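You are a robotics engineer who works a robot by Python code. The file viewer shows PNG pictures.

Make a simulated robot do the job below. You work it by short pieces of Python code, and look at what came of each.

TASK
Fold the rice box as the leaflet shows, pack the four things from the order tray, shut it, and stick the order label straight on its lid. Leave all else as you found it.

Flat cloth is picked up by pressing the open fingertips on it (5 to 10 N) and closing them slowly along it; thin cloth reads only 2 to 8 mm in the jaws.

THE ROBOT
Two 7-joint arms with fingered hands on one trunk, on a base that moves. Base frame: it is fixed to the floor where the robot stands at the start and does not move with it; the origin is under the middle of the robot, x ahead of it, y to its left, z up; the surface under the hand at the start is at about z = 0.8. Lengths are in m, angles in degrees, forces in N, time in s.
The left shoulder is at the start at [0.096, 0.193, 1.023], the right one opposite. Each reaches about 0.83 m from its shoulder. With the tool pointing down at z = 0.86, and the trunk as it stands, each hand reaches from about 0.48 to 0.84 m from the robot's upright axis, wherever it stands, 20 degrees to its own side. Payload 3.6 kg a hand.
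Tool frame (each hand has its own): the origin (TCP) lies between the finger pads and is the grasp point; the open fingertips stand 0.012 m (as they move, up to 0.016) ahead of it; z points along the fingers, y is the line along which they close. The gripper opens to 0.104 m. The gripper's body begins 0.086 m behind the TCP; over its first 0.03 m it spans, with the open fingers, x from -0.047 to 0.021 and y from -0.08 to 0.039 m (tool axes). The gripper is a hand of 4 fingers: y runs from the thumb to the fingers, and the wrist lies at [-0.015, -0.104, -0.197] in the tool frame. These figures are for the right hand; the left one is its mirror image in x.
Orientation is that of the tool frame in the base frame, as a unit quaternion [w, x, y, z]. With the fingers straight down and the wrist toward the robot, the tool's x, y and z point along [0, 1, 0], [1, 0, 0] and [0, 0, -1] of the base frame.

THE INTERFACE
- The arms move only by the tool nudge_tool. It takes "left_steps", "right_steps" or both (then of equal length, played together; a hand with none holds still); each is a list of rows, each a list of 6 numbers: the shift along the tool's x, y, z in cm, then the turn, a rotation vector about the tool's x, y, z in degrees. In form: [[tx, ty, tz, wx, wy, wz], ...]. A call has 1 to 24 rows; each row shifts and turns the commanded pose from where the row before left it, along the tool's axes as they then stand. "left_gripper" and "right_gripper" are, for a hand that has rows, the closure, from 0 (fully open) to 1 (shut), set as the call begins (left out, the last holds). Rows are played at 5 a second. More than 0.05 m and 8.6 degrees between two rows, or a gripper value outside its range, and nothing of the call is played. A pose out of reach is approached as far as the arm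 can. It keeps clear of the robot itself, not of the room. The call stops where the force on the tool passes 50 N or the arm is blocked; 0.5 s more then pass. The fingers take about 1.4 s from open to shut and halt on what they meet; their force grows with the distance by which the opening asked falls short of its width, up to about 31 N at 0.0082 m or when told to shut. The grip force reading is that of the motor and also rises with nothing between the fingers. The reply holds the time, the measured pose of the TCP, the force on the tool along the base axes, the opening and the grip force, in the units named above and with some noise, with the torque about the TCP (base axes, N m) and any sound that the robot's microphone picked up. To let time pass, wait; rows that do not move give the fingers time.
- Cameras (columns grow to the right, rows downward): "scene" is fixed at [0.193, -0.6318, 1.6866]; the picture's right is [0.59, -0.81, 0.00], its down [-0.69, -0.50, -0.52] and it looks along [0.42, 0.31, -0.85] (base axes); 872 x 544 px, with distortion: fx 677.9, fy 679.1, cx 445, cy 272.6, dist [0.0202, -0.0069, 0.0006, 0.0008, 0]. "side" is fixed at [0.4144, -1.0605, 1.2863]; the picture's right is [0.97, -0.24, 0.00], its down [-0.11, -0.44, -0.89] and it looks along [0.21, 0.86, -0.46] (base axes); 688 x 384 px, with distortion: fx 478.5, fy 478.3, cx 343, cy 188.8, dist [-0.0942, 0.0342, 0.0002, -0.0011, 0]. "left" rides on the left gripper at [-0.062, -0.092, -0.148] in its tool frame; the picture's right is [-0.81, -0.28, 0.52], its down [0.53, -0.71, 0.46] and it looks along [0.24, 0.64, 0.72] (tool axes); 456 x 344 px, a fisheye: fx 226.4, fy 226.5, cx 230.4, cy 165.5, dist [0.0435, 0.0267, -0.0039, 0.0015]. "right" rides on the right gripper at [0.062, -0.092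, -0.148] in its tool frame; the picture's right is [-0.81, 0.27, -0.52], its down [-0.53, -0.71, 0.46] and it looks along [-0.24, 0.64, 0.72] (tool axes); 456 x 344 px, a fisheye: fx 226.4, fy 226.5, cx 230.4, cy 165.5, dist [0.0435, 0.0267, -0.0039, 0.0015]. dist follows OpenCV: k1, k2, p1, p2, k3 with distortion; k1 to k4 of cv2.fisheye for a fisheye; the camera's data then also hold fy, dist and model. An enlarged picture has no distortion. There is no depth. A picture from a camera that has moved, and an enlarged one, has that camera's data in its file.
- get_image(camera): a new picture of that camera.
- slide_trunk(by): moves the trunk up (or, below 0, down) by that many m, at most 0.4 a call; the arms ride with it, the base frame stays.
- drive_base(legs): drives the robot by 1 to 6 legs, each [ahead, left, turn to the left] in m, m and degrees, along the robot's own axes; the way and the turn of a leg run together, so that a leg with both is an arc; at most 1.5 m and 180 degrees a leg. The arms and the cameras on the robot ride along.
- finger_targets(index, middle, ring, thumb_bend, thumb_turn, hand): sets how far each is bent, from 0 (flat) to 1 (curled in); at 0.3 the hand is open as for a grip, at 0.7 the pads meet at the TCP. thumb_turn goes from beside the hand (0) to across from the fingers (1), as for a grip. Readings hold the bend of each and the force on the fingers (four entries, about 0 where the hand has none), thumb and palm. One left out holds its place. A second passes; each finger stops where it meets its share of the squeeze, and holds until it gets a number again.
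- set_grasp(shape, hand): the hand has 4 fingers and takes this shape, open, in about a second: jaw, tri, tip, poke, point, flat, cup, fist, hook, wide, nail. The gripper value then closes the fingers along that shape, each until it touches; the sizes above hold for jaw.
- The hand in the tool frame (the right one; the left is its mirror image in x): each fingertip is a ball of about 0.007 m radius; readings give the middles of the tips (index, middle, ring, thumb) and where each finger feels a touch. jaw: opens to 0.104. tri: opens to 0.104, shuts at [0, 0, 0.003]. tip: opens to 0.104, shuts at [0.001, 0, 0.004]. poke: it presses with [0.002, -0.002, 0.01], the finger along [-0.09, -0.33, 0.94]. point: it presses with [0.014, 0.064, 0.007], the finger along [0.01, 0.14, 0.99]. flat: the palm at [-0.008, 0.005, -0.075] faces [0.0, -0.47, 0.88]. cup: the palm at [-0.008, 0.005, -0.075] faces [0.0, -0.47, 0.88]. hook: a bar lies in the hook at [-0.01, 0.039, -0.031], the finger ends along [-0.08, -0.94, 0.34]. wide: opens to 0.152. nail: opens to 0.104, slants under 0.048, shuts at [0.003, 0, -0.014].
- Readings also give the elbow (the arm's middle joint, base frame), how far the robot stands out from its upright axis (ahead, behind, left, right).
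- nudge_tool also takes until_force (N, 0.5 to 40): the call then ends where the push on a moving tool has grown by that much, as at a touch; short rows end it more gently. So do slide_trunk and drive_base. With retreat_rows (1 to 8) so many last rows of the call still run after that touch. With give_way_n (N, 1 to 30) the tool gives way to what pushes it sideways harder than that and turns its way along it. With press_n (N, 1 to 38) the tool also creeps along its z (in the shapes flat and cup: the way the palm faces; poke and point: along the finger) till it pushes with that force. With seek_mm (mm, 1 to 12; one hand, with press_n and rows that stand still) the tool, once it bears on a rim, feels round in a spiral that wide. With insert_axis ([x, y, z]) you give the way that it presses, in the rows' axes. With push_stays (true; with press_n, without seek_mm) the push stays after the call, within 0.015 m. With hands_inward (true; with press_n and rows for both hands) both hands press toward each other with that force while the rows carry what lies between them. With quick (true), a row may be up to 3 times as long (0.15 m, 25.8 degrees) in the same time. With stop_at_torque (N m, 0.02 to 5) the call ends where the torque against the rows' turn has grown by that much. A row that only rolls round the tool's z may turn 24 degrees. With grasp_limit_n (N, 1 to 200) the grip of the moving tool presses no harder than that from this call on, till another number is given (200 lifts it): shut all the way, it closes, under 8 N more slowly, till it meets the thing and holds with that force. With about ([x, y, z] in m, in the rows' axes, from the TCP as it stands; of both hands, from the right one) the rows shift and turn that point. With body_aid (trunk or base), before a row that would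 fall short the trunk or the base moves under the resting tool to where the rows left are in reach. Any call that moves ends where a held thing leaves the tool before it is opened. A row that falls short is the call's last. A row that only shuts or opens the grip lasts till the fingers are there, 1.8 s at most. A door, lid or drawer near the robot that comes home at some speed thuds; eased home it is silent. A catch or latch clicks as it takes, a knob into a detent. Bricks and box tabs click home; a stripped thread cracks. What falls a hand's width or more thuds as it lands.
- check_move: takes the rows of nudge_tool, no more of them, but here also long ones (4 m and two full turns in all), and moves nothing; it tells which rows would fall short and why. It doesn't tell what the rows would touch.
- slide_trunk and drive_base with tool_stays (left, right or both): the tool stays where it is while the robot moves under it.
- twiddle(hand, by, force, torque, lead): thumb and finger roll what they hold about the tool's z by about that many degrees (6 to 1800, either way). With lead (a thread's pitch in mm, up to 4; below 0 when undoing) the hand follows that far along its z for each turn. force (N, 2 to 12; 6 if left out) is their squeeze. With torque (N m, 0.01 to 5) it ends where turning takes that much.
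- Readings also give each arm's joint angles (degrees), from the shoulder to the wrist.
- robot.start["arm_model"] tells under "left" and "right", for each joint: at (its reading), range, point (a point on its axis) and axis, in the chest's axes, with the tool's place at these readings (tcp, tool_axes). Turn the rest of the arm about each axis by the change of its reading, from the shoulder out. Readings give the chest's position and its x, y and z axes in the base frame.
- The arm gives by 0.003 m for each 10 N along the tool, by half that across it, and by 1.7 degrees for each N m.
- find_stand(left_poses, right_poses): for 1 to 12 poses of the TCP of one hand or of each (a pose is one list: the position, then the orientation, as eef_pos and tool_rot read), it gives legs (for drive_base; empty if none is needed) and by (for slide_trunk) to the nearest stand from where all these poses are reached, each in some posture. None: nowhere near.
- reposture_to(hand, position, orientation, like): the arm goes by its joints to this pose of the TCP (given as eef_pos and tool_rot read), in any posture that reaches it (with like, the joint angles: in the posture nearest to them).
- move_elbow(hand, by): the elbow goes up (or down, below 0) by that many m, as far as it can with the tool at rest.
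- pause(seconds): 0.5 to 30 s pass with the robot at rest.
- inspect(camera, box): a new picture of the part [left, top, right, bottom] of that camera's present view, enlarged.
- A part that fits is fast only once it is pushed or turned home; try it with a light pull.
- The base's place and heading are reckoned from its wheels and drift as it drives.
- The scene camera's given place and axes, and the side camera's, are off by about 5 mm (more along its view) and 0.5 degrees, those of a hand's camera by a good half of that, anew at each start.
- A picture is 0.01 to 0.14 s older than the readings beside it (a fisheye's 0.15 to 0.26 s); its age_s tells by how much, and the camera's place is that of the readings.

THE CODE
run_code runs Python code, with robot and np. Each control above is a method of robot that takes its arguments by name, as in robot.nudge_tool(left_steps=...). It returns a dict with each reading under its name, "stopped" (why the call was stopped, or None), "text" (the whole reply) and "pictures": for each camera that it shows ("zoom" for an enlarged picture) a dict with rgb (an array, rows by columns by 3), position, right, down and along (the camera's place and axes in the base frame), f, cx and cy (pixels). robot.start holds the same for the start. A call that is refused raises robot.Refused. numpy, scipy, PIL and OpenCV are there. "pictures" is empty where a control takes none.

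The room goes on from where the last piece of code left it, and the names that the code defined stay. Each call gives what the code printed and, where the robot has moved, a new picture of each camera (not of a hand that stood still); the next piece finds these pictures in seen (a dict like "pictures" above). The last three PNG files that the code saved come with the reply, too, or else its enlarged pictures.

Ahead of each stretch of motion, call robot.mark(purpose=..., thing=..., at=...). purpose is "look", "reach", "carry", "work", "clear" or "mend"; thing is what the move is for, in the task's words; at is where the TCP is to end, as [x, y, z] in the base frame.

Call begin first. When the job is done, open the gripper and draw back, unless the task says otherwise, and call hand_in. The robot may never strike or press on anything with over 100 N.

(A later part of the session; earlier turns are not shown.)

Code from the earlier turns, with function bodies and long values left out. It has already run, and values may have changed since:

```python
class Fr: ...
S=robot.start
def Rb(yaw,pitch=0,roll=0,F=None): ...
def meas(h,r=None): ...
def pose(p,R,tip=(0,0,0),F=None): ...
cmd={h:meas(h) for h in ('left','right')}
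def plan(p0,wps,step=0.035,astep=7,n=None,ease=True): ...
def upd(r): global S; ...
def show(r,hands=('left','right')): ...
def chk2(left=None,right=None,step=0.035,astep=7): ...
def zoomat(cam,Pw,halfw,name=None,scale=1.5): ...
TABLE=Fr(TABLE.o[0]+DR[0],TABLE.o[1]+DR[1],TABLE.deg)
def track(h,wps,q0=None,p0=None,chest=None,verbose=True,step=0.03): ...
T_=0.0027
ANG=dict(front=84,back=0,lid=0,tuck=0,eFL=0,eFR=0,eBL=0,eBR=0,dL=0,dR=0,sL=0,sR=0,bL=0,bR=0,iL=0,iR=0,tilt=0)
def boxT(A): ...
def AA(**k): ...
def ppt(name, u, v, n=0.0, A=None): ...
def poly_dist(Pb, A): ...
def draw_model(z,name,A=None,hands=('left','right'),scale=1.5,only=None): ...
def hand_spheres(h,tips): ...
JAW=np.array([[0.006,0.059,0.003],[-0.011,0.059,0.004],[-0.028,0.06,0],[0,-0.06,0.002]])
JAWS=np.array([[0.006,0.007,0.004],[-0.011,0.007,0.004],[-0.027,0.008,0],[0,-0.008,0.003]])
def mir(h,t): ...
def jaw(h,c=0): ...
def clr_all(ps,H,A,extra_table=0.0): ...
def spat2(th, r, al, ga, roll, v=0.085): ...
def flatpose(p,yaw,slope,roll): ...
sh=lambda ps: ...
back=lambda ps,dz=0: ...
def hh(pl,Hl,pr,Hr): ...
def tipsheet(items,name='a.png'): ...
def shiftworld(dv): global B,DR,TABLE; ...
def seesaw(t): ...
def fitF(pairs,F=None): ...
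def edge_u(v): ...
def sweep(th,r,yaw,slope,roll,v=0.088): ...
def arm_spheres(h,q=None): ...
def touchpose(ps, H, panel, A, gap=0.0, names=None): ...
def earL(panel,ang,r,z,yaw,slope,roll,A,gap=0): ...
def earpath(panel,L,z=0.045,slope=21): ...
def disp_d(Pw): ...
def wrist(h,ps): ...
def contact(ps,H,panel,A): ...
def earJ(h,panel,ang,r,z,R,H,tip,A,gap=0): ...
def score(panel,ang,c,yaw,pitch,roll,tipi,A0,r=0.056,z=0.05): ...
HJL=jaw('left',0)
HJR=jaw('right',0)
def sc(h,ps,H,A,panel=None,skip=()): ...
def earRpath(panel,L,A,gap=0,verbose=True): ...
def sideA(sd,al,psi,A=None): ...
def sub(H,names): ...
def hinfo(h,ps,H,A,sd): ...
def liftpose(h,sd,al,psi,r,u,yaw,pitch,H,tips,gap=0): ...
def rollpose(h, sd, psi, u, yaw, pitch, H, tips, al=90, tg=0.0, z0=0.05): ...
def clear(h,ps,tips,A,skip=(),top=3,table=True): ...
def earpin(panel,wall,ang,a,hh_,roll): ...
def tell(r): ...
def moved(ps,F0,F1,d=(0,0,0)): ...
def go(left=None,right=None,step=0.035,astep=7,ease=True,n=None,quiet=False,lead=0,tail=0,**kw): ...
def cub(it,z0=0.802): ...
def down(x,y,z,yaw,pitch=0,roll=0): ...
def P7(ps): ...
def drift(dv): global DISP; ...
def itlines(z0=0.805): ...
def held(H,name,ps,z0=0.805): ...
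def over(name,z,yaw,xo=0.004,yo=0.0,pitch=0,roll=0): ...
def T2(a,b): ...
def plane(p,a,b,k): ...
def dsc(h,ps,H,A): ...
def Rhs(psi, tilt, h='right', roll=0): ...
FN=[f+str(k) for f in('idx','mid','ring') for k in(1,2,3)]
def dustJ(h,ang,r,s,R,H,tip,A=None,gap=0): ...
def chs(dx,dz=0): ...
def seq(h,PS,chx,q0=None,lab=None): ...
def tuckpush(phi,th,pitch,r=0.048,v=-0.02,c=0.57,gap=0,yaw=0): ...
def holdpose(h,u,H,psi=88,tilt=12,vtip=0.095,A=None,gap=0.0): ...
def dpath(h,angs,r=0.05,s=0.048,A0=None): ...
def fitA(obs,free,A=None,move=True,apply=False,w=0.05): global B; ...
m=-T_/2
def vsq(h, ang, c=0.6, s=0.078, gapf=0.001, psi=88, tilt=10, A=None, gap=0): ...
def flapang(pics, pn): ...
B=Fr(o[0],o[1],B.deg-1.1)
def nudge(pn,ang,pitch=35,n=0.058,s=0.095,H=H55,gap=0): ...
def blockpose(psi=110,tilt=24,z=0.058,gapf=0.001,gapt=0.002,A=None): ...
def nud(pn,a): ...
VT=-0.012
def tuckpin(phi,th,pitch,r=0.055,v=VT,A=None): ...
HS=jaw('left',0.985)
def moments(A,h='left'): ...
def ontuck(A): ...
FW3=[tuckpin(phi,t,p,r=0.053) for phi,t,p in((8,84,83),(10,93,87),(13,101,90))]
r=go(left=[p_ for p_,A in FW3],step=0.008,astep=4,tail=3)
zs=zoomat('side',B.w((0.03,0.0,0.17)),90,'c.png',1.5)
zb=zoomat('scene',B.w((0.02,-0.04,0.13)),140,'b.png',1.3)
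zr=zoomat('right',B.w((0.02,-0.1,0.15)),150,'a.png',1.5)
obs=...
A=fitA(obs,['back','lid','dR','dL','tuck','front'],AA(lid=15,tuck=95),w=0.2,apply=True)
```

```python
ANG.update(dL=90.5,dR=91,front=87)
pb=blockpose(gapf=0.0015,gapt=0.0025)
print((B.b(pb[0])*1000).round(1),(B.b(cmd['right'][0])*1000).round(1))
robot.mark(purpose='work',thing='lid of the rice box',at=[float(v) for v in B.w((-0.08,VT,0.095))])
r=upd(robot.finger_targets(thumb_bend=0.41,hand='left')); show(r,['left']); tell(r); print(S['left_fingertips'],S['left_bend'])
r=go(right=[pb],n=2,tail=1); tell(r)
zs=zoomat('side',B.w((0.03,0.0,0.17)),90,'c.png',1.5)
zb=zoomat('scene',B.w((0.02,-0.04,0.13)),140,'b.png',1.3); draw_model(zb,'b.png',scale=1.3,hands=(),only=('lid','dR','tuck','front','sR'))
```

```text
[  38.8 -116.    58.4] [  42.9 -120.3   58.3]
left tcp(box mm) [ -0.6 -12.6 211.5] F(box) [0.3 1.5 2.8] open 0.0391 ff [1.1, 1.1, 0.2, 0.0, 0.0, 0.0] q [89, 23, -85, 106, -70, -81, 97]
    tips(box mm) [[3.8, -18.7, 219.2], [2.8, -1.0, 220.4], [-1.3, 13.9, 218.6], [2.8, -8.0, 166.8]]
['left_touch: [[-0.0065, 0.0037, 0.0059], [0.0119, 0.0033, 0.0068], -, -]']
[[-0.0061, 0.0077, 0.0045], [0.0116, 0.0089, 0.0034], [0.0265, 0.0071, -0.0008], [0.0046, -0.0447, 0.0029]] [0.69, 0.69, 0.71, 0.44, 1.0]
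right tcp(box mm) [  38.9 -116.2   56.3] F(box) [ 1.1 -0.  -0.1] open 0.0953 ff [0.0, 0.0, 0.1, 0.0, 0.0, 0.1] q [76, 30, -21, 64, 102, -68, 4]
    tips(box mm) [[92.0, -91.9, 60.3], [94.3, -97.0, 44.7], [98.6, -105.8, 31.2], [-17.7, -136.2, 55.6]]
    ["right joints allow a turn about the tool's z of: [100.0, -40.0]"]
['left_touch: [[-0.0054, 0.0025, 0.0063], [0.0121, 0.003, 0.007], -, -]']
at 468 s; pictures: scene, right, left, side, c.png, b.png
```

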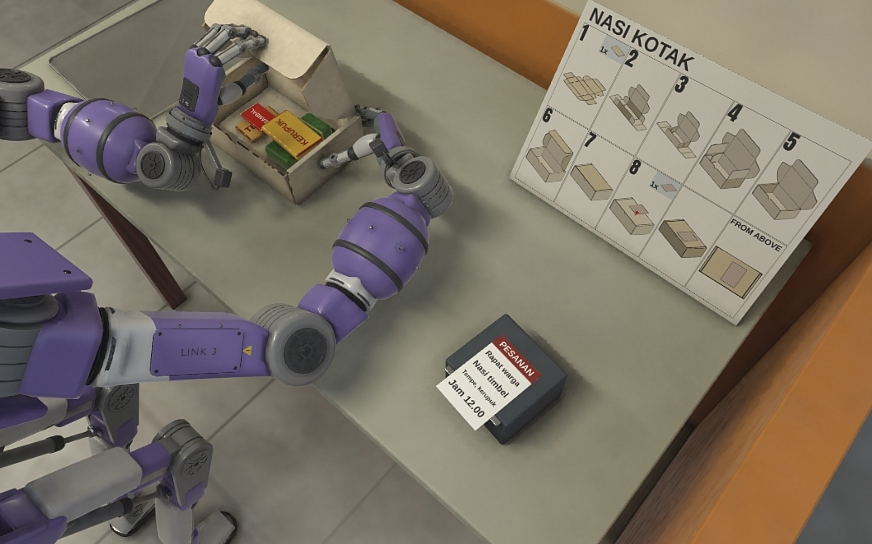

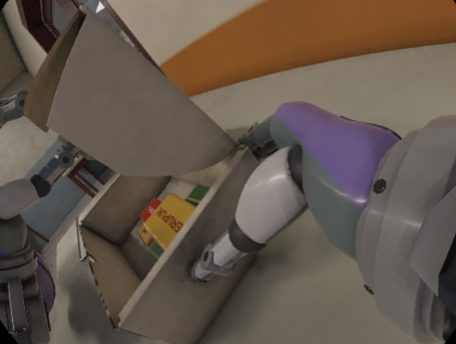

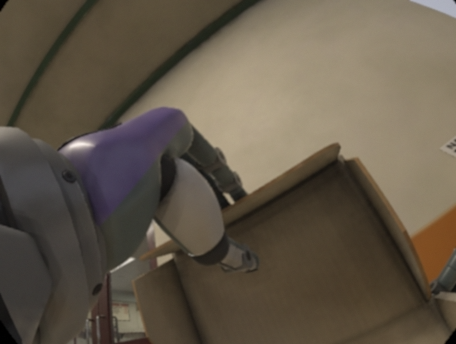

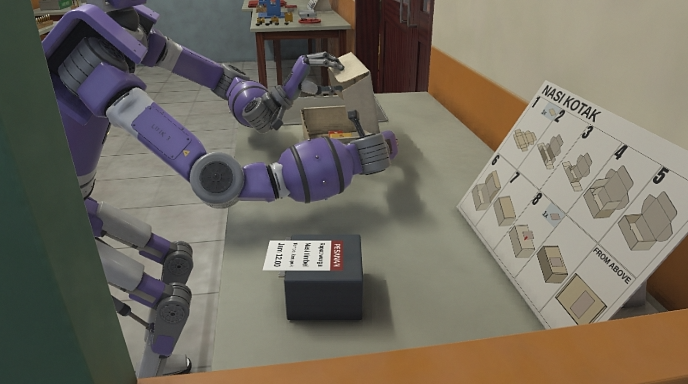

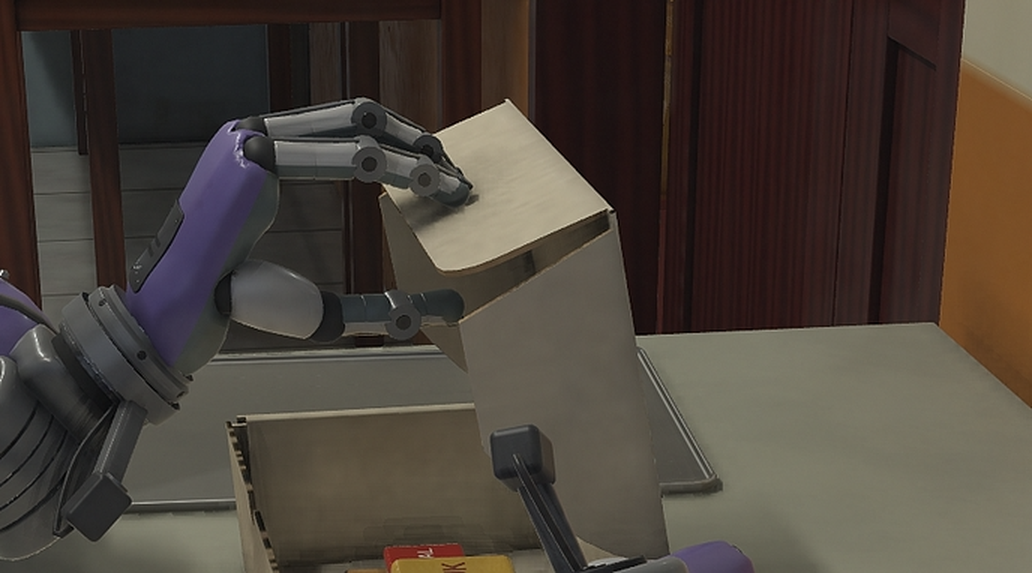

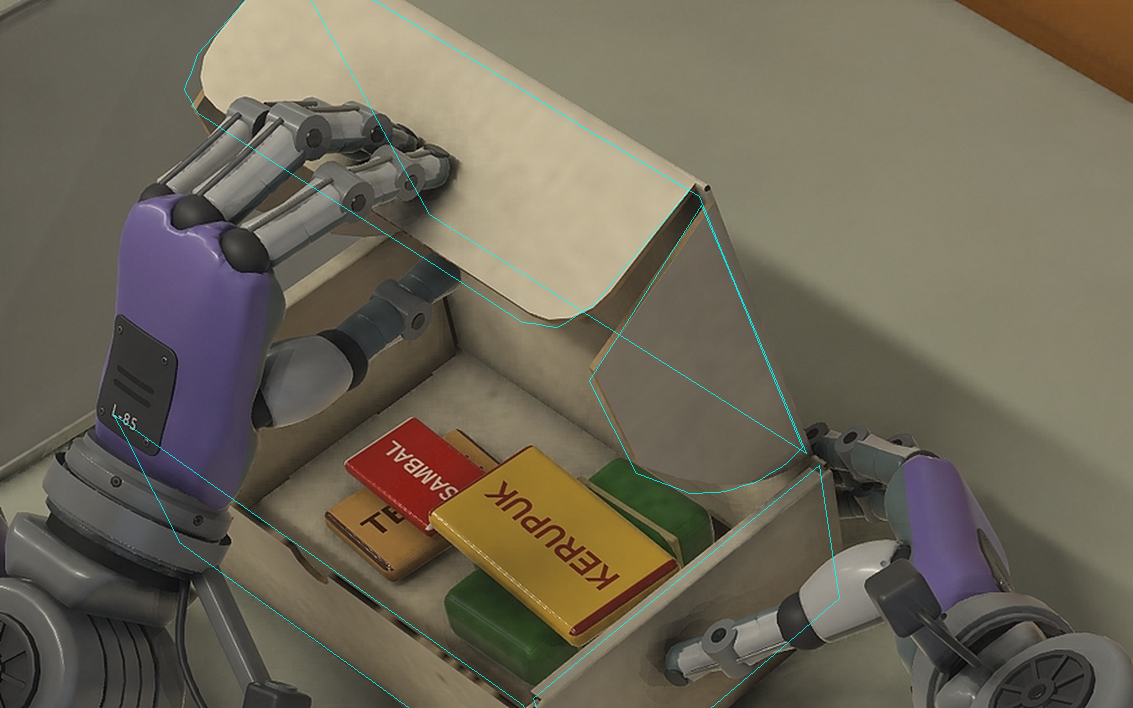

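```python
ANG.update(lid=12.3,tuck=99); ontuck(ANG)
HP=hand_spheres('left',S['left_fingertips']); TP=np.array([0,0.0083,0.004])
def push(phi,th,pitch,r0=0.049,rel0=19,back=None,A=None,d=None):
    A=dict(A or ANG); A.update(lid=phi,tuck=th)
    if back: A['back']=back
    rel=A['back']-90+phi+th-pitch; r=r0-0.008*np.radians(rel-rel0)
    d=d if d is not None else np.interp(rel,[20,70,110],[0.0050,0.0075,0.0075])
    return pose(ppt('tuck',0.308+r,VT,-T_-d,A),Rb(0,pitch),TP),A,r
print((B.b(push(12.3,99,90)[0][0])*1000).round(1),(B.b(meas('left')[0])*1000).round(1),(B.b(cmd['left'][0])*1000).round(1))
ST=[(20,99,86,88),(30,99,80,88),(40,99,73,88),(50,100,66,87.5),(58,102,61,87),(64,103,58,87),(70,102,56,87),(75,100,55,87)]
PU=[push(a,b,c,back=d) for a,b,c,d in ST]
for p_,A,r_ in PU: print(A['lid'],(B.b(p_[0])*1000).round(),round(r_,4),'tip',(ppt('tuck',0.381,0,-T_,A)*1000).round()[[0,2]],clear('left',p_,HP,A,skip=('tuck',),top=3))
print('front top',(ppt('front',-0.157,0,0)*1000).round())
Q,E=track('left',[p_ for p_,A,r_ in PU]); 
for q in Q[::2]:
    C,rr=arm_spheres('left',q); t=TABLE.b(C); print((np.hypot(np.maximum(-t[:,0],0),np.maximum(t[:,2],0))-rr).round(3).min(),end=' ')
chk2(left=[p_ for p_,A,r_ in PU])
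```

```text
tips on tuck r,v,n [[51.7, -18.4, -6.6], [50.8, -0.6, -5.3], [56.2, 13.8, -5.6], [69.6, -7.7, 44.2]]
[  1.8 -12.  212. ] [ -0.6 -12.7 211.4] [  2.7 -12.3 211. ]
20 [-16. -12. 202.] 0.0473 tip [-32. 193.] [(40, 'lid', 'mid3'), (66, 'front', 'cuff'), (67, 'TABLE', 'wrist')]
30 [-37. -12. 186.] 0.0451 tip [-50. 172.] [(37, 'lid', 'mid3'), (57, 'front', 'th2'), (73, 'TABLE', 'wrist')]
40 [-55. -12. 168.] 0.0427 tip [-64. 148.] [(30, 'lid', 'mid2'), (38, 'front', 'th3'), (81, 'TABLE', 'wrist')]
50 [-67. -12. 148.] 0.0403 tip [-71. 122.] [(17, 'front', 'th3'), (23, 'lid', 'mid2'), (88, 'dR', 'idx3')]
58 [-73. -12. 130.] 0.0382 tip [-72. 101.] [(3, 'front', 'th3'), (17, 'lid', 'mid2'), (81, 'base', 'th3')]
64 [-78. -12. 116.] 0.0369 tip [-73.  84.] [(6, 'front', 'th3'), (13, 'lid', 'mid2'), (69, 'TABLE', 'th3')]
70 [-82. -12. 101.] 0.0359 tip [-73.  68.] [(9, 'lid', 'mid2'), (12, 'front', 'th3'), (55, 'TABLE', 'th3')]
75 [-85. -12.  89.] 0.0353 tip [-74.  55.] [(6, 'front', 'ring3'), (7, 'lid', 'mid2'), (43, 'TABLE', 'th3')]
front top [-83.   0.  81.]
left err 0.0000 min margins [85, 45, 65, 16, 97, 32, 82] end [63, 22, -71, 127, -50, -81, 69] elbow z min 0.83
0.046 0.033 0.038 ['every row is in reach']
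at 470 s; pictures: scene, side
```

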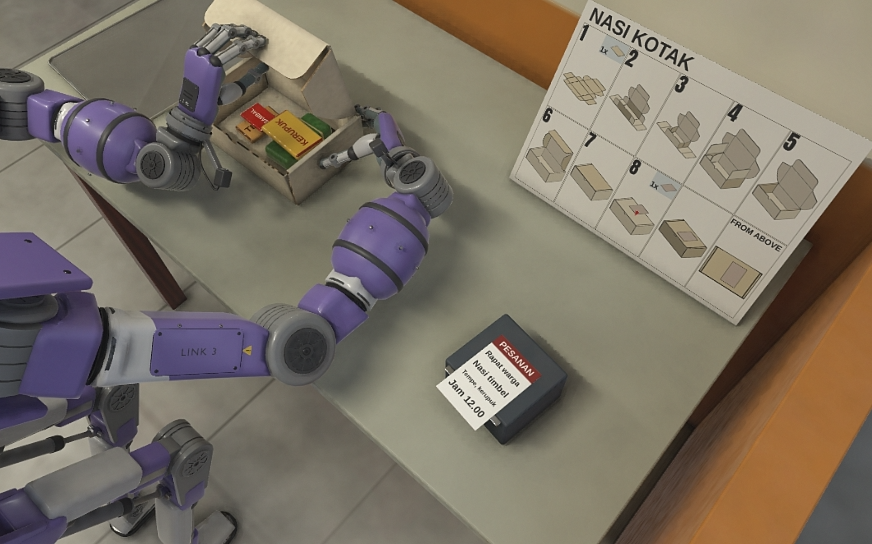

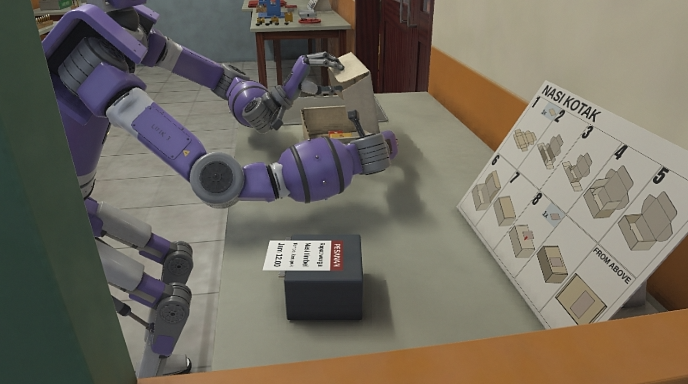

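```python
r=upd(robot.finger_targets(thumb_bend=0.28,hand='left')); print(S['left_fingertips'])
HP=hand_spheres('left',S['left_fingertips'])
ST=[(20,99,86,88),(30,99,79,88),(42,99,69,88),(50,100,63,87.5),(58,102,59,87),(64,103,57,87),(70,102,56,87),(75,100,55,87)]
PU=[push(a,b,c,back=d) for a,b,c,d in ST]
print([clear('left',p_,HP,A,skip=('tuck','lid'),top=1)[0] for p_,A,r_ in PU])
r=go(left=[p_ for p_,A,r_ in PU[:3]],step=0.011,astep=4,tail=2); tell(r); A=PU[2][1]; moments(A); print(S['right_ft_force'],S['right_finger forces'])
zs=zoomat('side',B.w((0.0,0.0,0.14)),90,'c.png',1.5); draw_model(zs,'c.png',A=A,hands=(),scale=1.5,only=('tuck','lid','dR'))
zb=zoomat('scene',B.w((0.0,-0.03,0.11)),140,'b.png',1.3); draw_model(zb,'b.png',A=A,scale=1.3,hands=(),only=('lid','dR','tuck','front','sR'))
zl=zoomat('left',B.w((0.0,0.0,0.11)),170,'a.png',1.5)
```

```text
[[-0.005, 0.0083, 0.0042], [0.0115, 0.0091, 0.005], [0.0265, 0.0071, -0.0008], [0.0074, -0.0582, 0.0008]]
[(62, 'front', 'th1'), (47, 'front', 'th2'), (21, 'front', 'th3'), (9, 'front', 'th3'), (9, 'front', 'th3'), (16, 'front', 'th3'), (19, 'front', 'idx3'), (6, 'front', 'ring3')]
left tcp(box mm) [-60.  -12.3 165.3] F(box) [-0.2 -0.1 -0.4] open 0.0555 ff [0.0, 0.0, 0.0, 0.0, 0.1, 0.0] q [84, 25, -84, 125, -53, -89, 79]
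    tips(box mm) [[-53.1, -17.3, 171.6], [-51.7, -1.7, 173.1], [-58.3, 14.2, 172.2], [-80.9, -5.7, 109.1]]
    ["left joints allow a turn about the tool's z of: [330.0, -110.0]"]
[]
force on box [0.2 0.1 0.4] torque [-0.001  0.02   0.   ] folding moments {'tuck': -0.032, 'lid': -0.093}
[0.3, -0.1, 0.2] [0.0, 0.1, 0.1, 0.1, 0.0, 0.0]
at 478 s; pictures: scene, left, side, c.png, b.png, a.png
```

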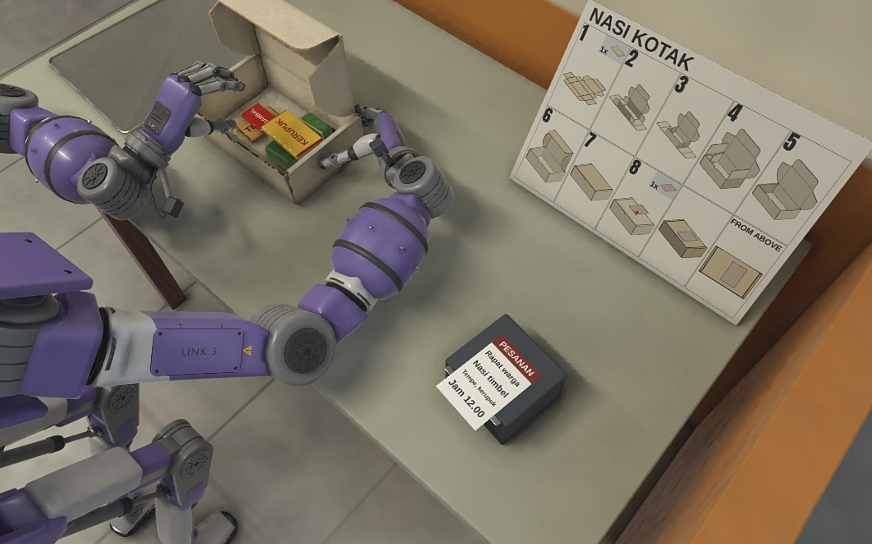

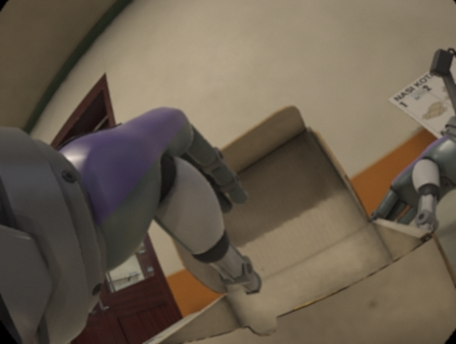

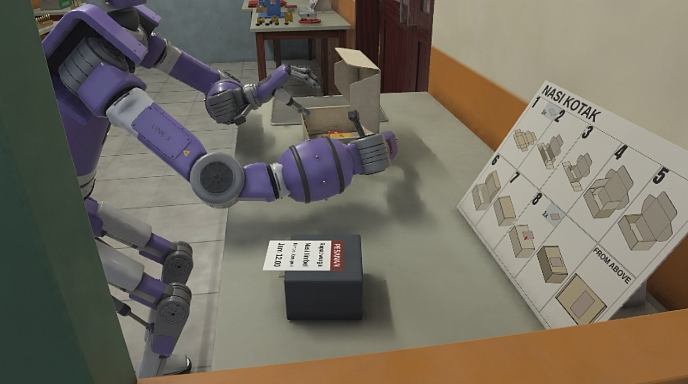

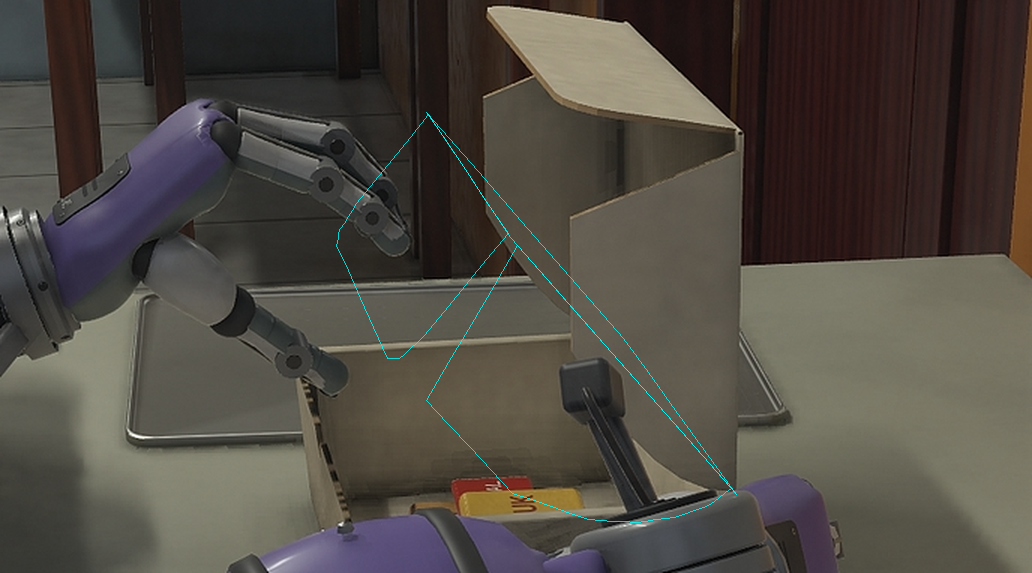

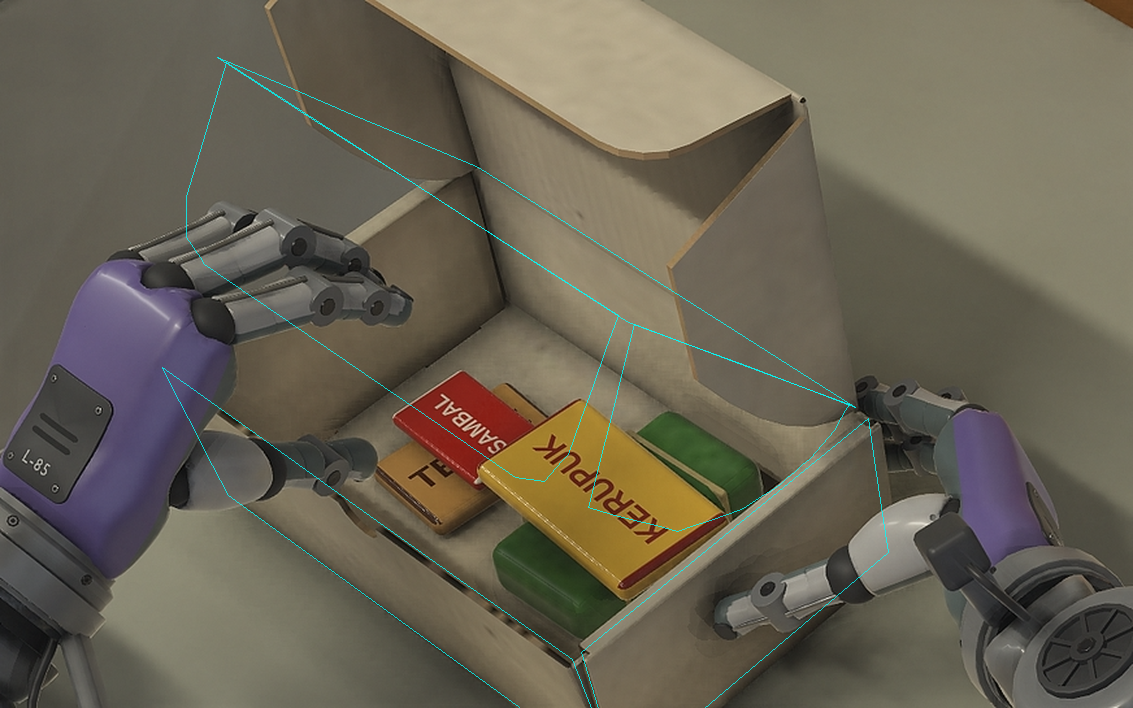

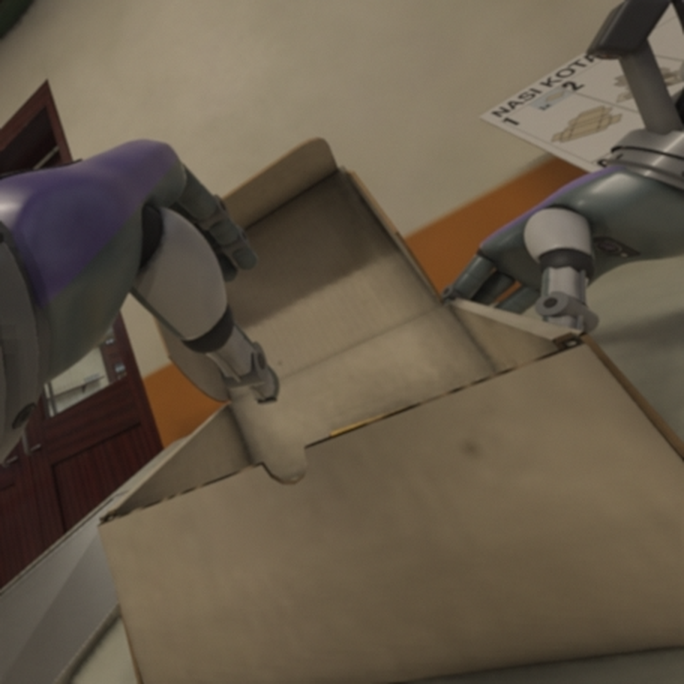

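```python
z1=zoomat('scene',B.w((0.065,-0.115,0.09)),36,'a.png',1.2)
z2=zoomat('scene',B.w((0.065,0.115,0.095)),36,'b.png',1.2)
z3=zoomat('right',B.w((0.05,-0.115,0.11)),110,'c.png',1.5)
obs=[(zb,(802,99),1.3,'lid',0.308,-0.112,m),(zb,(671,266),1.3,'dR',0.279,-0.181,m),(zb,(694,379),1.3,'dR',0.223,-0.181,m),(zb,(508,305),1.3,'base',0.079,0.114,0),(zb,(268,8),1.3,'dL',0.279,0.181,m),(zb,(310,122),1.3,'dL',0.223,0.181,m),(zb,(598,148),1.3,'tuck',0.381,-0.088,m),(zb,(576,660),1.3,'front',-0.157,-0.121,m),(zb,(891,558),1.3,'base',0.0805,-0.1235,-T_),
(zs,(740,133),1.5,'lid',0.308,-0.112,m),(zs,(626,23),1.5,'lid',0.308,0.112,m),(zs,(571,218),1.5,'dR',0.279,-0.181,m),(zs,(484,97),1.5,'dL',0.279,0.181,m),(zs,(486,213),1.5,'dL',0.223,0.181,m),(zs,(546,87),1.5,'tuck',0.381,-0.088,m),(zs,(489,20),1.5,'tuck',0.381,0.088,m),(zl,(100,523),1.5,'front',-0.157,0.121,-T_),(zl,(583,344),1.5,'front',-0.157,-0.121,-T_)]
A=fitA(obs,['back','lid','dR','dL','tuck','front'],AA(lid=3,tuck=73),w=0.2,apply=True); ANG.update(A); print(B.o,B.deg)
```

```text
{'back': 87.4, 'lid': 3.4, 'dR': 93.0, 'dL': 89.6, 'tuck': 79.1, 'front': 90.5, 'du': -0.8, 'dv': 0.7, 'yaw': -0.6} res mm [1.  1.4 1.1 1.1 0.8 1.7 0.9 2.4 0.7 2.7 3.1 1.  0.9 0.8 5.2 3.4 0.9 1.6]
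[0.68816323 0.07563682 0.8       ] -3.7530566383986166
at 482 s; pictures: a.png, b.png, c.png
```

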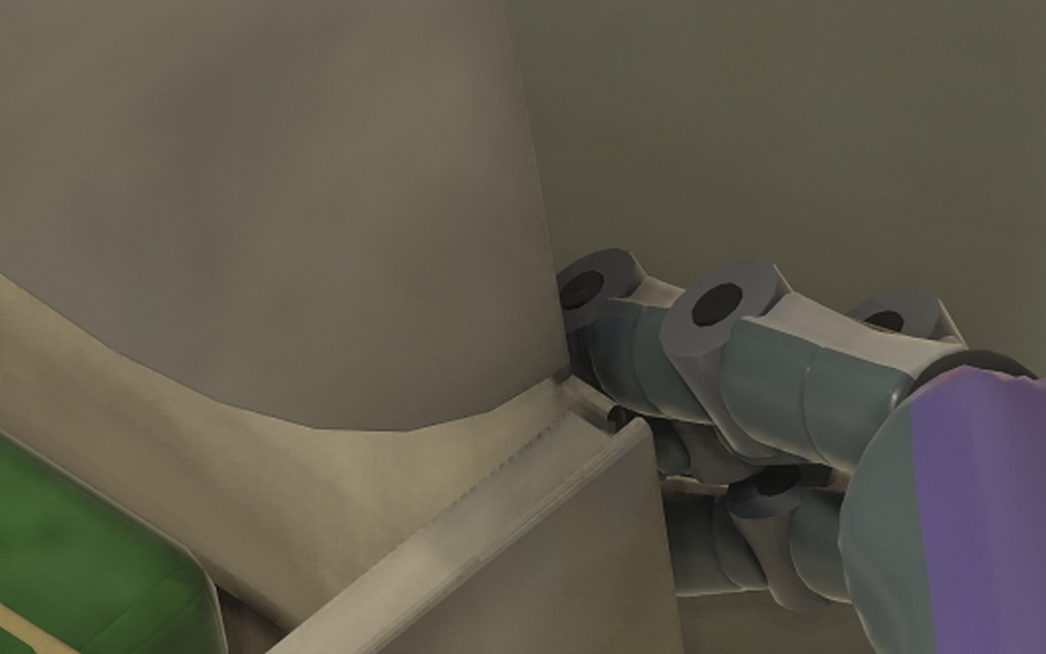

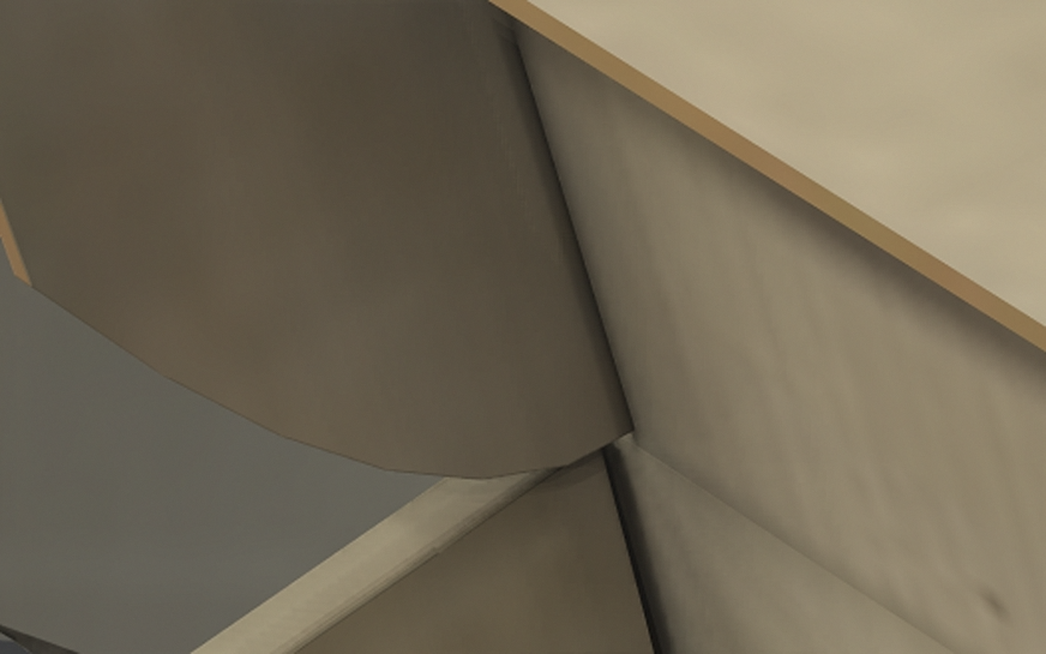

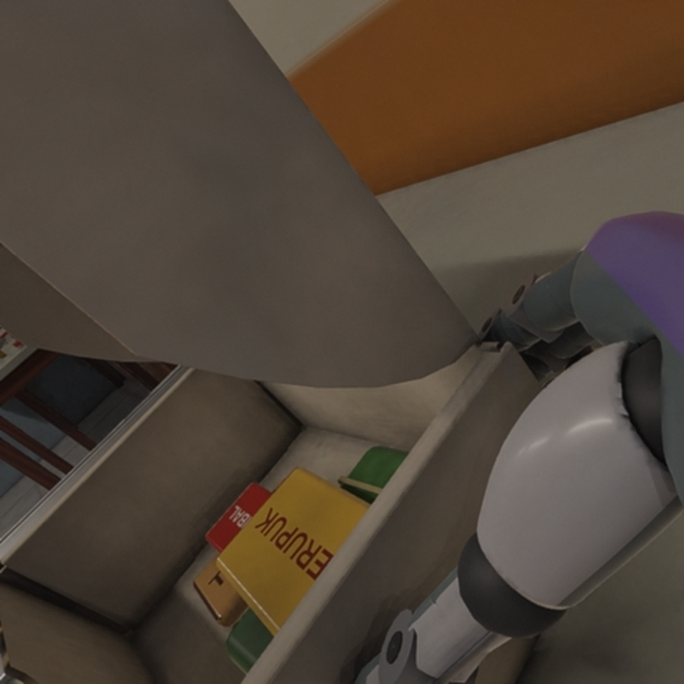

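```python
ANG.update(front=88.5)
cmd['left']=meas('left')
TN=('th1','th2','th3')
def lidpush(phi,p,a=0.032,c=0.0,th=79,gap=0,back=None,v=VT):
    A=AA(lid=phi,tuck=th)
    if back: A['back']=back
    H=jaw('left',c); tip=mir('left',(JAW+(JAWS-JAW)*c)[1]); tip[0]=0
    return touchpose(pose(ppt('lid',0.308-a,v,-0.011,A),Rb(0,p),tip),H,'lid',A,gap,names=FN),A,H
def corner(phi,th,p,c,back=None,v=VT,gapt=0.0):
    ps,A,H=lidpush(phi,p,0.035,c,th,back=back,v=v); nm,C,rr=H; T=boxT(A); es=B.R@T['lid'][:3,0]; nt=B.R@T['tuck'][:3,2]; i=max(k for k,n_ in enumerate(nm) if n_=='th3')
    for k in range(20):
        q=(np.r_[B.b(ps[0]+ps[1]@C[i]),1]@np.linalg.inv(T['tuck']).T)[:3]; e=-q[2]-0.0082-gapt
        ps=(ps[0]+es*e/(nt@es),ps[1])
    return ps,A,H
def csc(ps,A,H):
    nm,C,rr=H; Pb=B.b(ps[0]+C@ps[1].T); T=boxT(A); i=max(k for k,n_ in enumerate(nm) if n_=='th3'); j=max(k for k,n_ in enumerate(nm) if n_=='mid3')
    qt=(np.r_[Pb[i],1]@np.linalg.inv(T['tuck']).T)[:3]; qf=(np.r_[Pb[j],1]@np.linalg.inv(T['lid']).T)[:3]
    D=poly_dist(Pb,A); oth=np.array([n_ not in('th3','idx3','mid3','ring3') for n_ in nm]); k=np.argmin(np.where(oth,np.minimum(D['tuck'],D['lid'])-rr,1))
    return dict(tcp=(B.b(ps[0])*1000).round()[[0,2]].tolist(),a=round((0.308-qf[0])*1000),r=round((qt[0]-0.308)*1000),tn=round(-qt[2]*1000),other=(nm[k],round(1000*(min(D['tuck'][k],D['lid'][k])-rr[k]))),front=clear('left',ps,H,A,skip=('tuck','lid'),top=1)[0],tip=(ppt('tuck',0.381,0,-T_,A)*1000).round()[[0,2]].tolist())
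for phi,p in((3,8),(15,10),(30,14),(45,18),(52,20)): print(phi,csc(*lidpush(phi,p)))
for c_ in (0.3,0.38,0.45):
  for phi,th,p in((55,90,20),(60,103,18),(60,103,26),(66,103,26),(72,100,30),(72,100,38)): print(c_,phi,th,p,csc(*corner(phi,th,p,c_)))
```

```text
3 {'tcp': [41.0, 195.0], 'a': 32, 'r': 90, 'tn': -67, 'other': ('idx2', 0), 'front': (84, 'dR', 'idx2'), 'tip': [10.0, 248.0]}
15 {'tcp': [9.0, 193.0], 'a': 32, 'r': 101, 'tn': -48, 'other': ('idx2', 0), 'front': (84, 'dR', 'idx2'), 'tip': [-23.0, 229.0]}
30 {'tcp': [-22.0, 180.0], 'a': 32, 'r': 103, 'tn': -25, 'other': ('idx2', 5), 'front': (74, 'front', 'th3'), 'tip': [-58.0, 197.0]}
45 {'tcp': [-48.0, 160.0], 'a': 32, 'r': 99, 'tn': -3, 'other': ('idx2', 9), 'front': (55, 'front', 'th3'), 'tip': [-84.0, 156.0]}
52 {'tcp': [-59.0, 149.0], 'a': 32, 'r': 96, 'tn': 7, 'other': ('idx2', 11), 'front': (47, 'front', 'th3'), 'tip': [-92.0, 135.0]}
0.3 55 90 20 {'tcp': [-44.0, 146.0], 'a': 38, 'r': 63, 'tn': 8, 'other': ('idx2', 16), 'front': (39, 'front', 'th3'), 'tip': [-85.0, 116.0]}
0.3 60 103 18 {'tcp': [-33.0, 128.0], 'a': 59, 'r': 56, 'tn': 8, 'other': ('th2', 16), 'front': (24, 'front', 'th3'), 'tip': [-73.0, 94.0]}
0.3 60 103 26 {'tcp': [-38.0, 127.0], 'a': 51, 'r': 63, 'tn': 8, 'other': ('idx2', 16), 'front': (16, 'front', 'th3'), 'tip': [-73.0, 94.0]}
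0.3 66 103 26 {'tcp': [-39.0, 116.0], 'a': 57, 'r': 58, 'tn': 8, 'other': ('th2', 17), 'front': (5, 'front', 'th3'), 'tip': [-73.0, 77.0]}
0.3 72 100 30 {'tcp': [-43.0, 104.0], 'a': 56, 'r': 56, 'tn': 8, 'other': ('th2', 17), 'front': (-7, 'front', 'th3'), 'tip': [-76.0, 62.0]}
0.3 72 100 38 {'tcp': [-49.0, 102.0], 'a': 47, 'r': 63, 'tn': 8, 'other': ('idx2', 16), 'front': (-9, 'front', 'th3'), 'tip': [-76.0, 62.0]}
0.38 55 90 20 {'tcp': [-44.0, 150.0], 'a': 33, 'r': 56, 'tn': 8, 'other': ('idx2', 17), 'front': (45, 'front', 'th3'), 'tip': [-85.0, 116.0]}
0.38 60 103 18 {'tcp': [-35.0, 133.0], 'a': 52, 'r': 49, 'tn': 8, 'other': ('th2', 17), 'front': (30, 'front', 'th3'), 'tip': [-73.0, 94.0]}
0.38 60 103 26 {'tcp': [-40.0, 132.0], 'a': 45, 'r': 56, 'tn': 8, 'other': ('idx2', 17), 'front': (24, 'front', 'th3'), 'tip': [-73.0, 94.0]}
0.38 66 103 26 {'tcp': [-41.0, 120.0], 'a': 50, 'r': 51, 'tn': 8, 'other': ('th2', 17), 'front': (12, 'front', 'th3'), 'tip': [-73.0, 77.0]}
0.38 72 100 30 {'tcp': [-46.0, 109.0], 'a': 50, 'r': 49, 'tn': 8, 'other': ('th2', 18), 'front': (-2, 'front', 'th3'), 'tip': [-76.0, 62.0]}
0.38 72 100 38 {'tcp': [-51.0, 107.0], 'a': 42, 'r': 56, 'tn': 8, 'other': ('idx2', 17), 'front': (-7, 'front', 'th3'), 'tip': [-76.0, 62.0]}
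0.45 55 90 20 {'tcp': [-44.0, 154.0], 'a': 29, 'r': 50, 'tn': 8, 'other': ('idx2', 17), 'front': (50, 'front', 'th3'), 'tip': [-85.0, 116.0]}
0.45 60 103 18 {'tcp': [-36.0, 138.0], 'a': 46, 'r': 44, 'tn': 8, 'other': ('th2', 17), 'front': (36, 'front', 'th3'), 'tip': [-73.0, 94.0]}
0.45 60 103 26 {'tcp': [-41.0, 137.0], 'a': 40, 'r': 50, 'tn': 8, 'other': ('idx2', 17), 'front': (30, 'front', 'th3'), 'tip': [-73.0, 94.0]}
0.45 66 103 26 {'tcp': [-43.0, 125.0], 'a': 45, 'r': 45, 'tn': 8, 'other': ('th2', 18), 'front': (18, 'front', 'th3'), 'tip': [-73.0, 77.0]}
0.45 72 100 30 {'tcp': [-48.0, 113.0], 'a': 44, 'r': 44, 'tn': 8, 'other': ('th2', 18), 'front': (3, 'front', 'th3'), 'tip': [-76.0, 62.0]}
0.45 72 100 38 {'tcp': [-52.0, 111.0], 'a': 37, 'r': 50, 'tn': 8, 'other': ('idx2', 17), 'front': (-3, 'front', 'th3'), 'tip': [-76.0, 62.0]}
at 482 s; pictures: none, as the robot has not moved
```

```python
VT=-0.006
p0,A0,H0=lidpush(ANG['lid'],10,a=0.028,gap=0.002,v=VT)
W=[pose((-0.062,VT,0.225),Rb(0,52)),pose((-0.035,VT,0.272),Rb(0,32)),pose((0.015,VT,0.272),Rb(0,20)),(p0[0]+B.R@[-0.001,0,0.046],Rb(0,13)),p0]
print([ (clear('left',p_,HJL,ANG,top=1)[0]) for p_ in plan(cmd['left'],W,0.02)])
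track('left',W); chk2(left=W)
```

```text
[(28, 'front', 'th3'), (30, 'tuck', 'mid3'), (27, 'tuck', 'mid3'), (30, 'tuck', 'mid3'), (29, 'tuck', 'mid3'), (33, 'tuck', 'mid3'), (41, 'tuck', 'mid3'), (46, 'tuck', 'mid3'), (46, 'tuck', 'mid3'), (45, 'tuck', 'mid3'), (36, 'tuck', 'th3'), (24, 'tuck', 'mid3'), (14, 'tuck', 'mid3'), (8, 'lid', 'idx3'), (5, 'lid', 'idx2'), (1, 'lid', 'idx2')]
left err 0.0000 min margins [61, 30, 72, 10, 124, 5, 103] end [109, 11, -54, 92, 31, -97, 52] elbow z min 0.90
['every row is in reach']
at 484 s; pictures: scene, side
```

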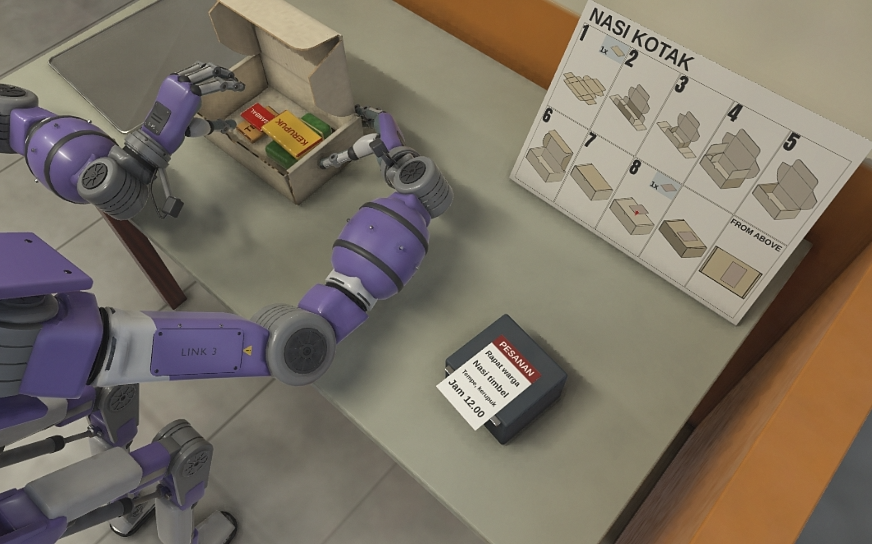

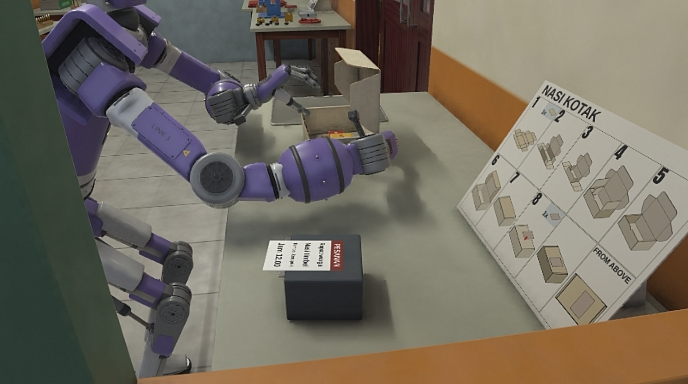

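```python
SA=[(3.4,32,0.012),(12,32,0.015),(22,30,0.019),(34,27,0.025),(44,24,0.030),(52,22,0.034)]
LA=[lidpush(phi,p,a=a,v=VT) for phi,p,a in SA]
for x in LA: print(x[1]['lid'],csc(*x),contact(x[0],x[2],'lid',x[1]),clear('left',x[0],x[2],x[1],skip=('lid',),top=1))
p0=lidpush(3.4,32,a=0.012,gap=0.003,v=VT)[0]
W=[pose((-0.06,VT,0.225),Rb(0,55)),pose((-0.025,VT,0.255),Rb(0,42)),(p0[0]+B.R@[-0.014,0,0.036],Rb(0,34)),p0]
print([ (clear('left',p_,HJL,ANG,top=1)[0]) for p_ in plan(cmd['left'],W,0.02)])
track('left',W+[x[0] for x in LA]); chk2(left=W+[x[0] for x in LA])
```

```text
3.4 {'tcp': [45.0, 192.0], 'a': 12, 'r': 71, 'tn': -90, 'other': ('idx2', 0), 'front': (82, 'dL', 'ring3'), 'tip': [9.0, 247.0]} ('idx2', array([314., -13.,  -5.])) [(0, 'tuck', 'idx2')]
12 {'tcp': [23.0, 189.0], 'a': 15, 'r': 82, 'tn': -79, 'other': ('idx2', 0), 'front': (82, 'dL', 'ring3'), 'tip': [-15.0, 234.0]} ('idx2', array([312., -13.,  -7.])) [(0, 'tuck', 'idx2')]
22 {'tcp': [-3.0, 183.0], 'a': 19, 'r': 95, 'tn': -61, 'other': ('idx2', 0), 'front': (67, 'front', 'th3'), 'tip': [-41.0, 215.0]} ('idx2', array([309., -13.,  -8.])) [(0, 'tuck', 'idx2')]
34 {'tcp': [-30.0, 170.0], 'a': 25, 'r': 104, 'tn': -37, 'other': ('idx2', 1), 'front': (51, 'front', 'th3'), 'tip': [-66.0, 186.0]} ('mid3', array([283.,   5.,  -7.])) [(2, 'tuck', 'idx2')]
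44 {'tcp': [-46.0, 157.0], 'a': 30, 'r': 103, 'tn': -15, 'other': ('idx2', 7), 'front': (45, 'front', 'th3'), 'tip': [-82.0, 159.0]} ('mid3', array([278.,   5.,  -7.])) [(8, 'tuck', 'idx2')]
52 {'tcp': [-57.0, 146.0], 'a': 34, 'r': 97, 'tn': 1, 'other': ('idx2', 10), 'front': (41, 'front', 'th3'), 'tip': [-92.0, 135.0]} ('mid3', array([274.,   5.,  -7.])) [(13, 'tuck', 'th3')]
[(28, 'front', 'th3'), (30, 'tuck', 'mid3'), (28, 'tuck', 'mid3'), (31, 'tuck', 'mid3'), (28, 'tuck', 'mid3'), (33, 'tuck', 'mid3'), (36, 'tuck', 'mid3'), (30, 'tuck', 'mid3'), (24, 'tuck', 'mid3'), (18, 'tuck', 'mid3'), (7, 'tuck', 'mid3'), (3, 'lid', 'idx3'), (2, 'lid', 'idx2')]
left err 0.0000 min margins [76, 34, 72, 10, 123, 8, 103] end [89, 15, -55, 124, 8, -107, 57] elbow z min 0.90
['every row is in reach']
at 486 s; pictures: scene, side
```

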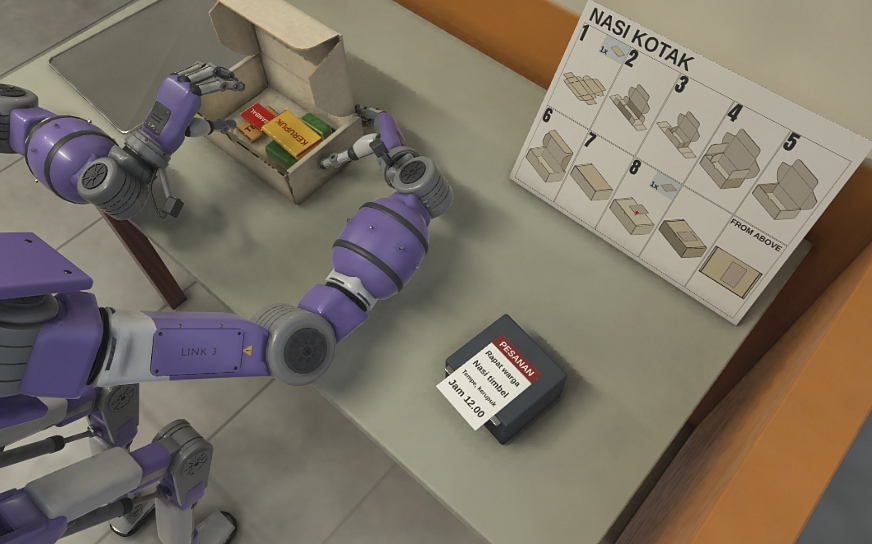

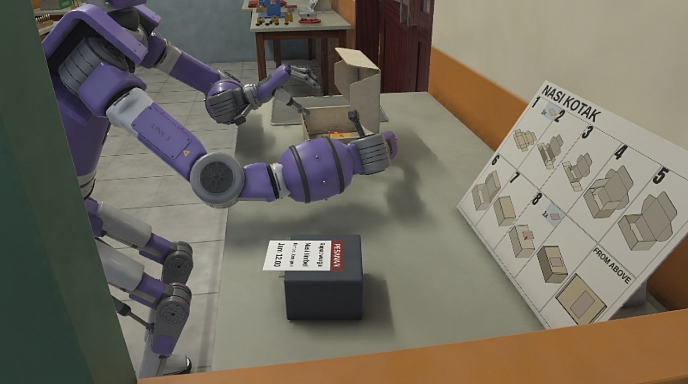

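```python
robot.mark(purpose='mend',thing='lid of the rice box',at=[float(v) for v in p0[0]])
r=go(left=W,step=0.028,left_gripper=0.0,grasp_limit_n=200,quiet=True)
robot.mark(purpose='work',thing='lid of the rice box',at=[float(v) for v in B.w((-0.048,VT,0.113))])
p25=lidpush(26,29,a=0.021,v=VT)
r=go(left=[x[0] for x in LA[:3]]+[p25[0]],step=0.011,tail=2); tell(r); A=p25[1]; moments(A); print(S['left_mean force'])
zs=zoomat('side',B.w((0.0,0.0,0.14)),90,'c.png',1.5); draw_model(zs,'c.png',A=A,hands=(),scale=1.5,only=('tuck','lid','dR'))
zb=zoomat('scene',B.w((0.0,-0.03,0.11)),140,'b.png',1.3); draw_model(zb,'b.png',A=A,scale=1.3,hands=(),only=('lid','dR','tuck','front','sR'))
z2=zoomat('left',B.w((0.04,0.03,0.1)),110,'a.png',1.5)
```

```text
left tcp(box mm) [-12.4  -5.7 177.3] F(box) [1.5 0.9 3.5] open 0.0944 ff [2.2, 0.1, 0.1, 0.1, 0.0, 0.0] q [93, 16, -56, 118, 6, -99, 57]
    tips(box mm) [[32.2, -10.2, 196.8], [41.0, 5.5, 202.6], [39.1, 21.9, 205.6], [-64.0, -5.5, 148.1]]
    ["left joints allow a turn about the tool's z of: [240.0, -60.0]"]
['left_touch: [[-0.0068, 0.0396, -0.0237], -, -, -]']
force on box [-1.5 -0.9 -3.5] torque [ 0.049  0.023 -0.01 ] folding moments {'tuck': 0.033, 'lid': 0.46}
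[0.54, 0.4, 1.96]
at 493 s; pictures: scene, left, side, c.png, b.png, a.png
```

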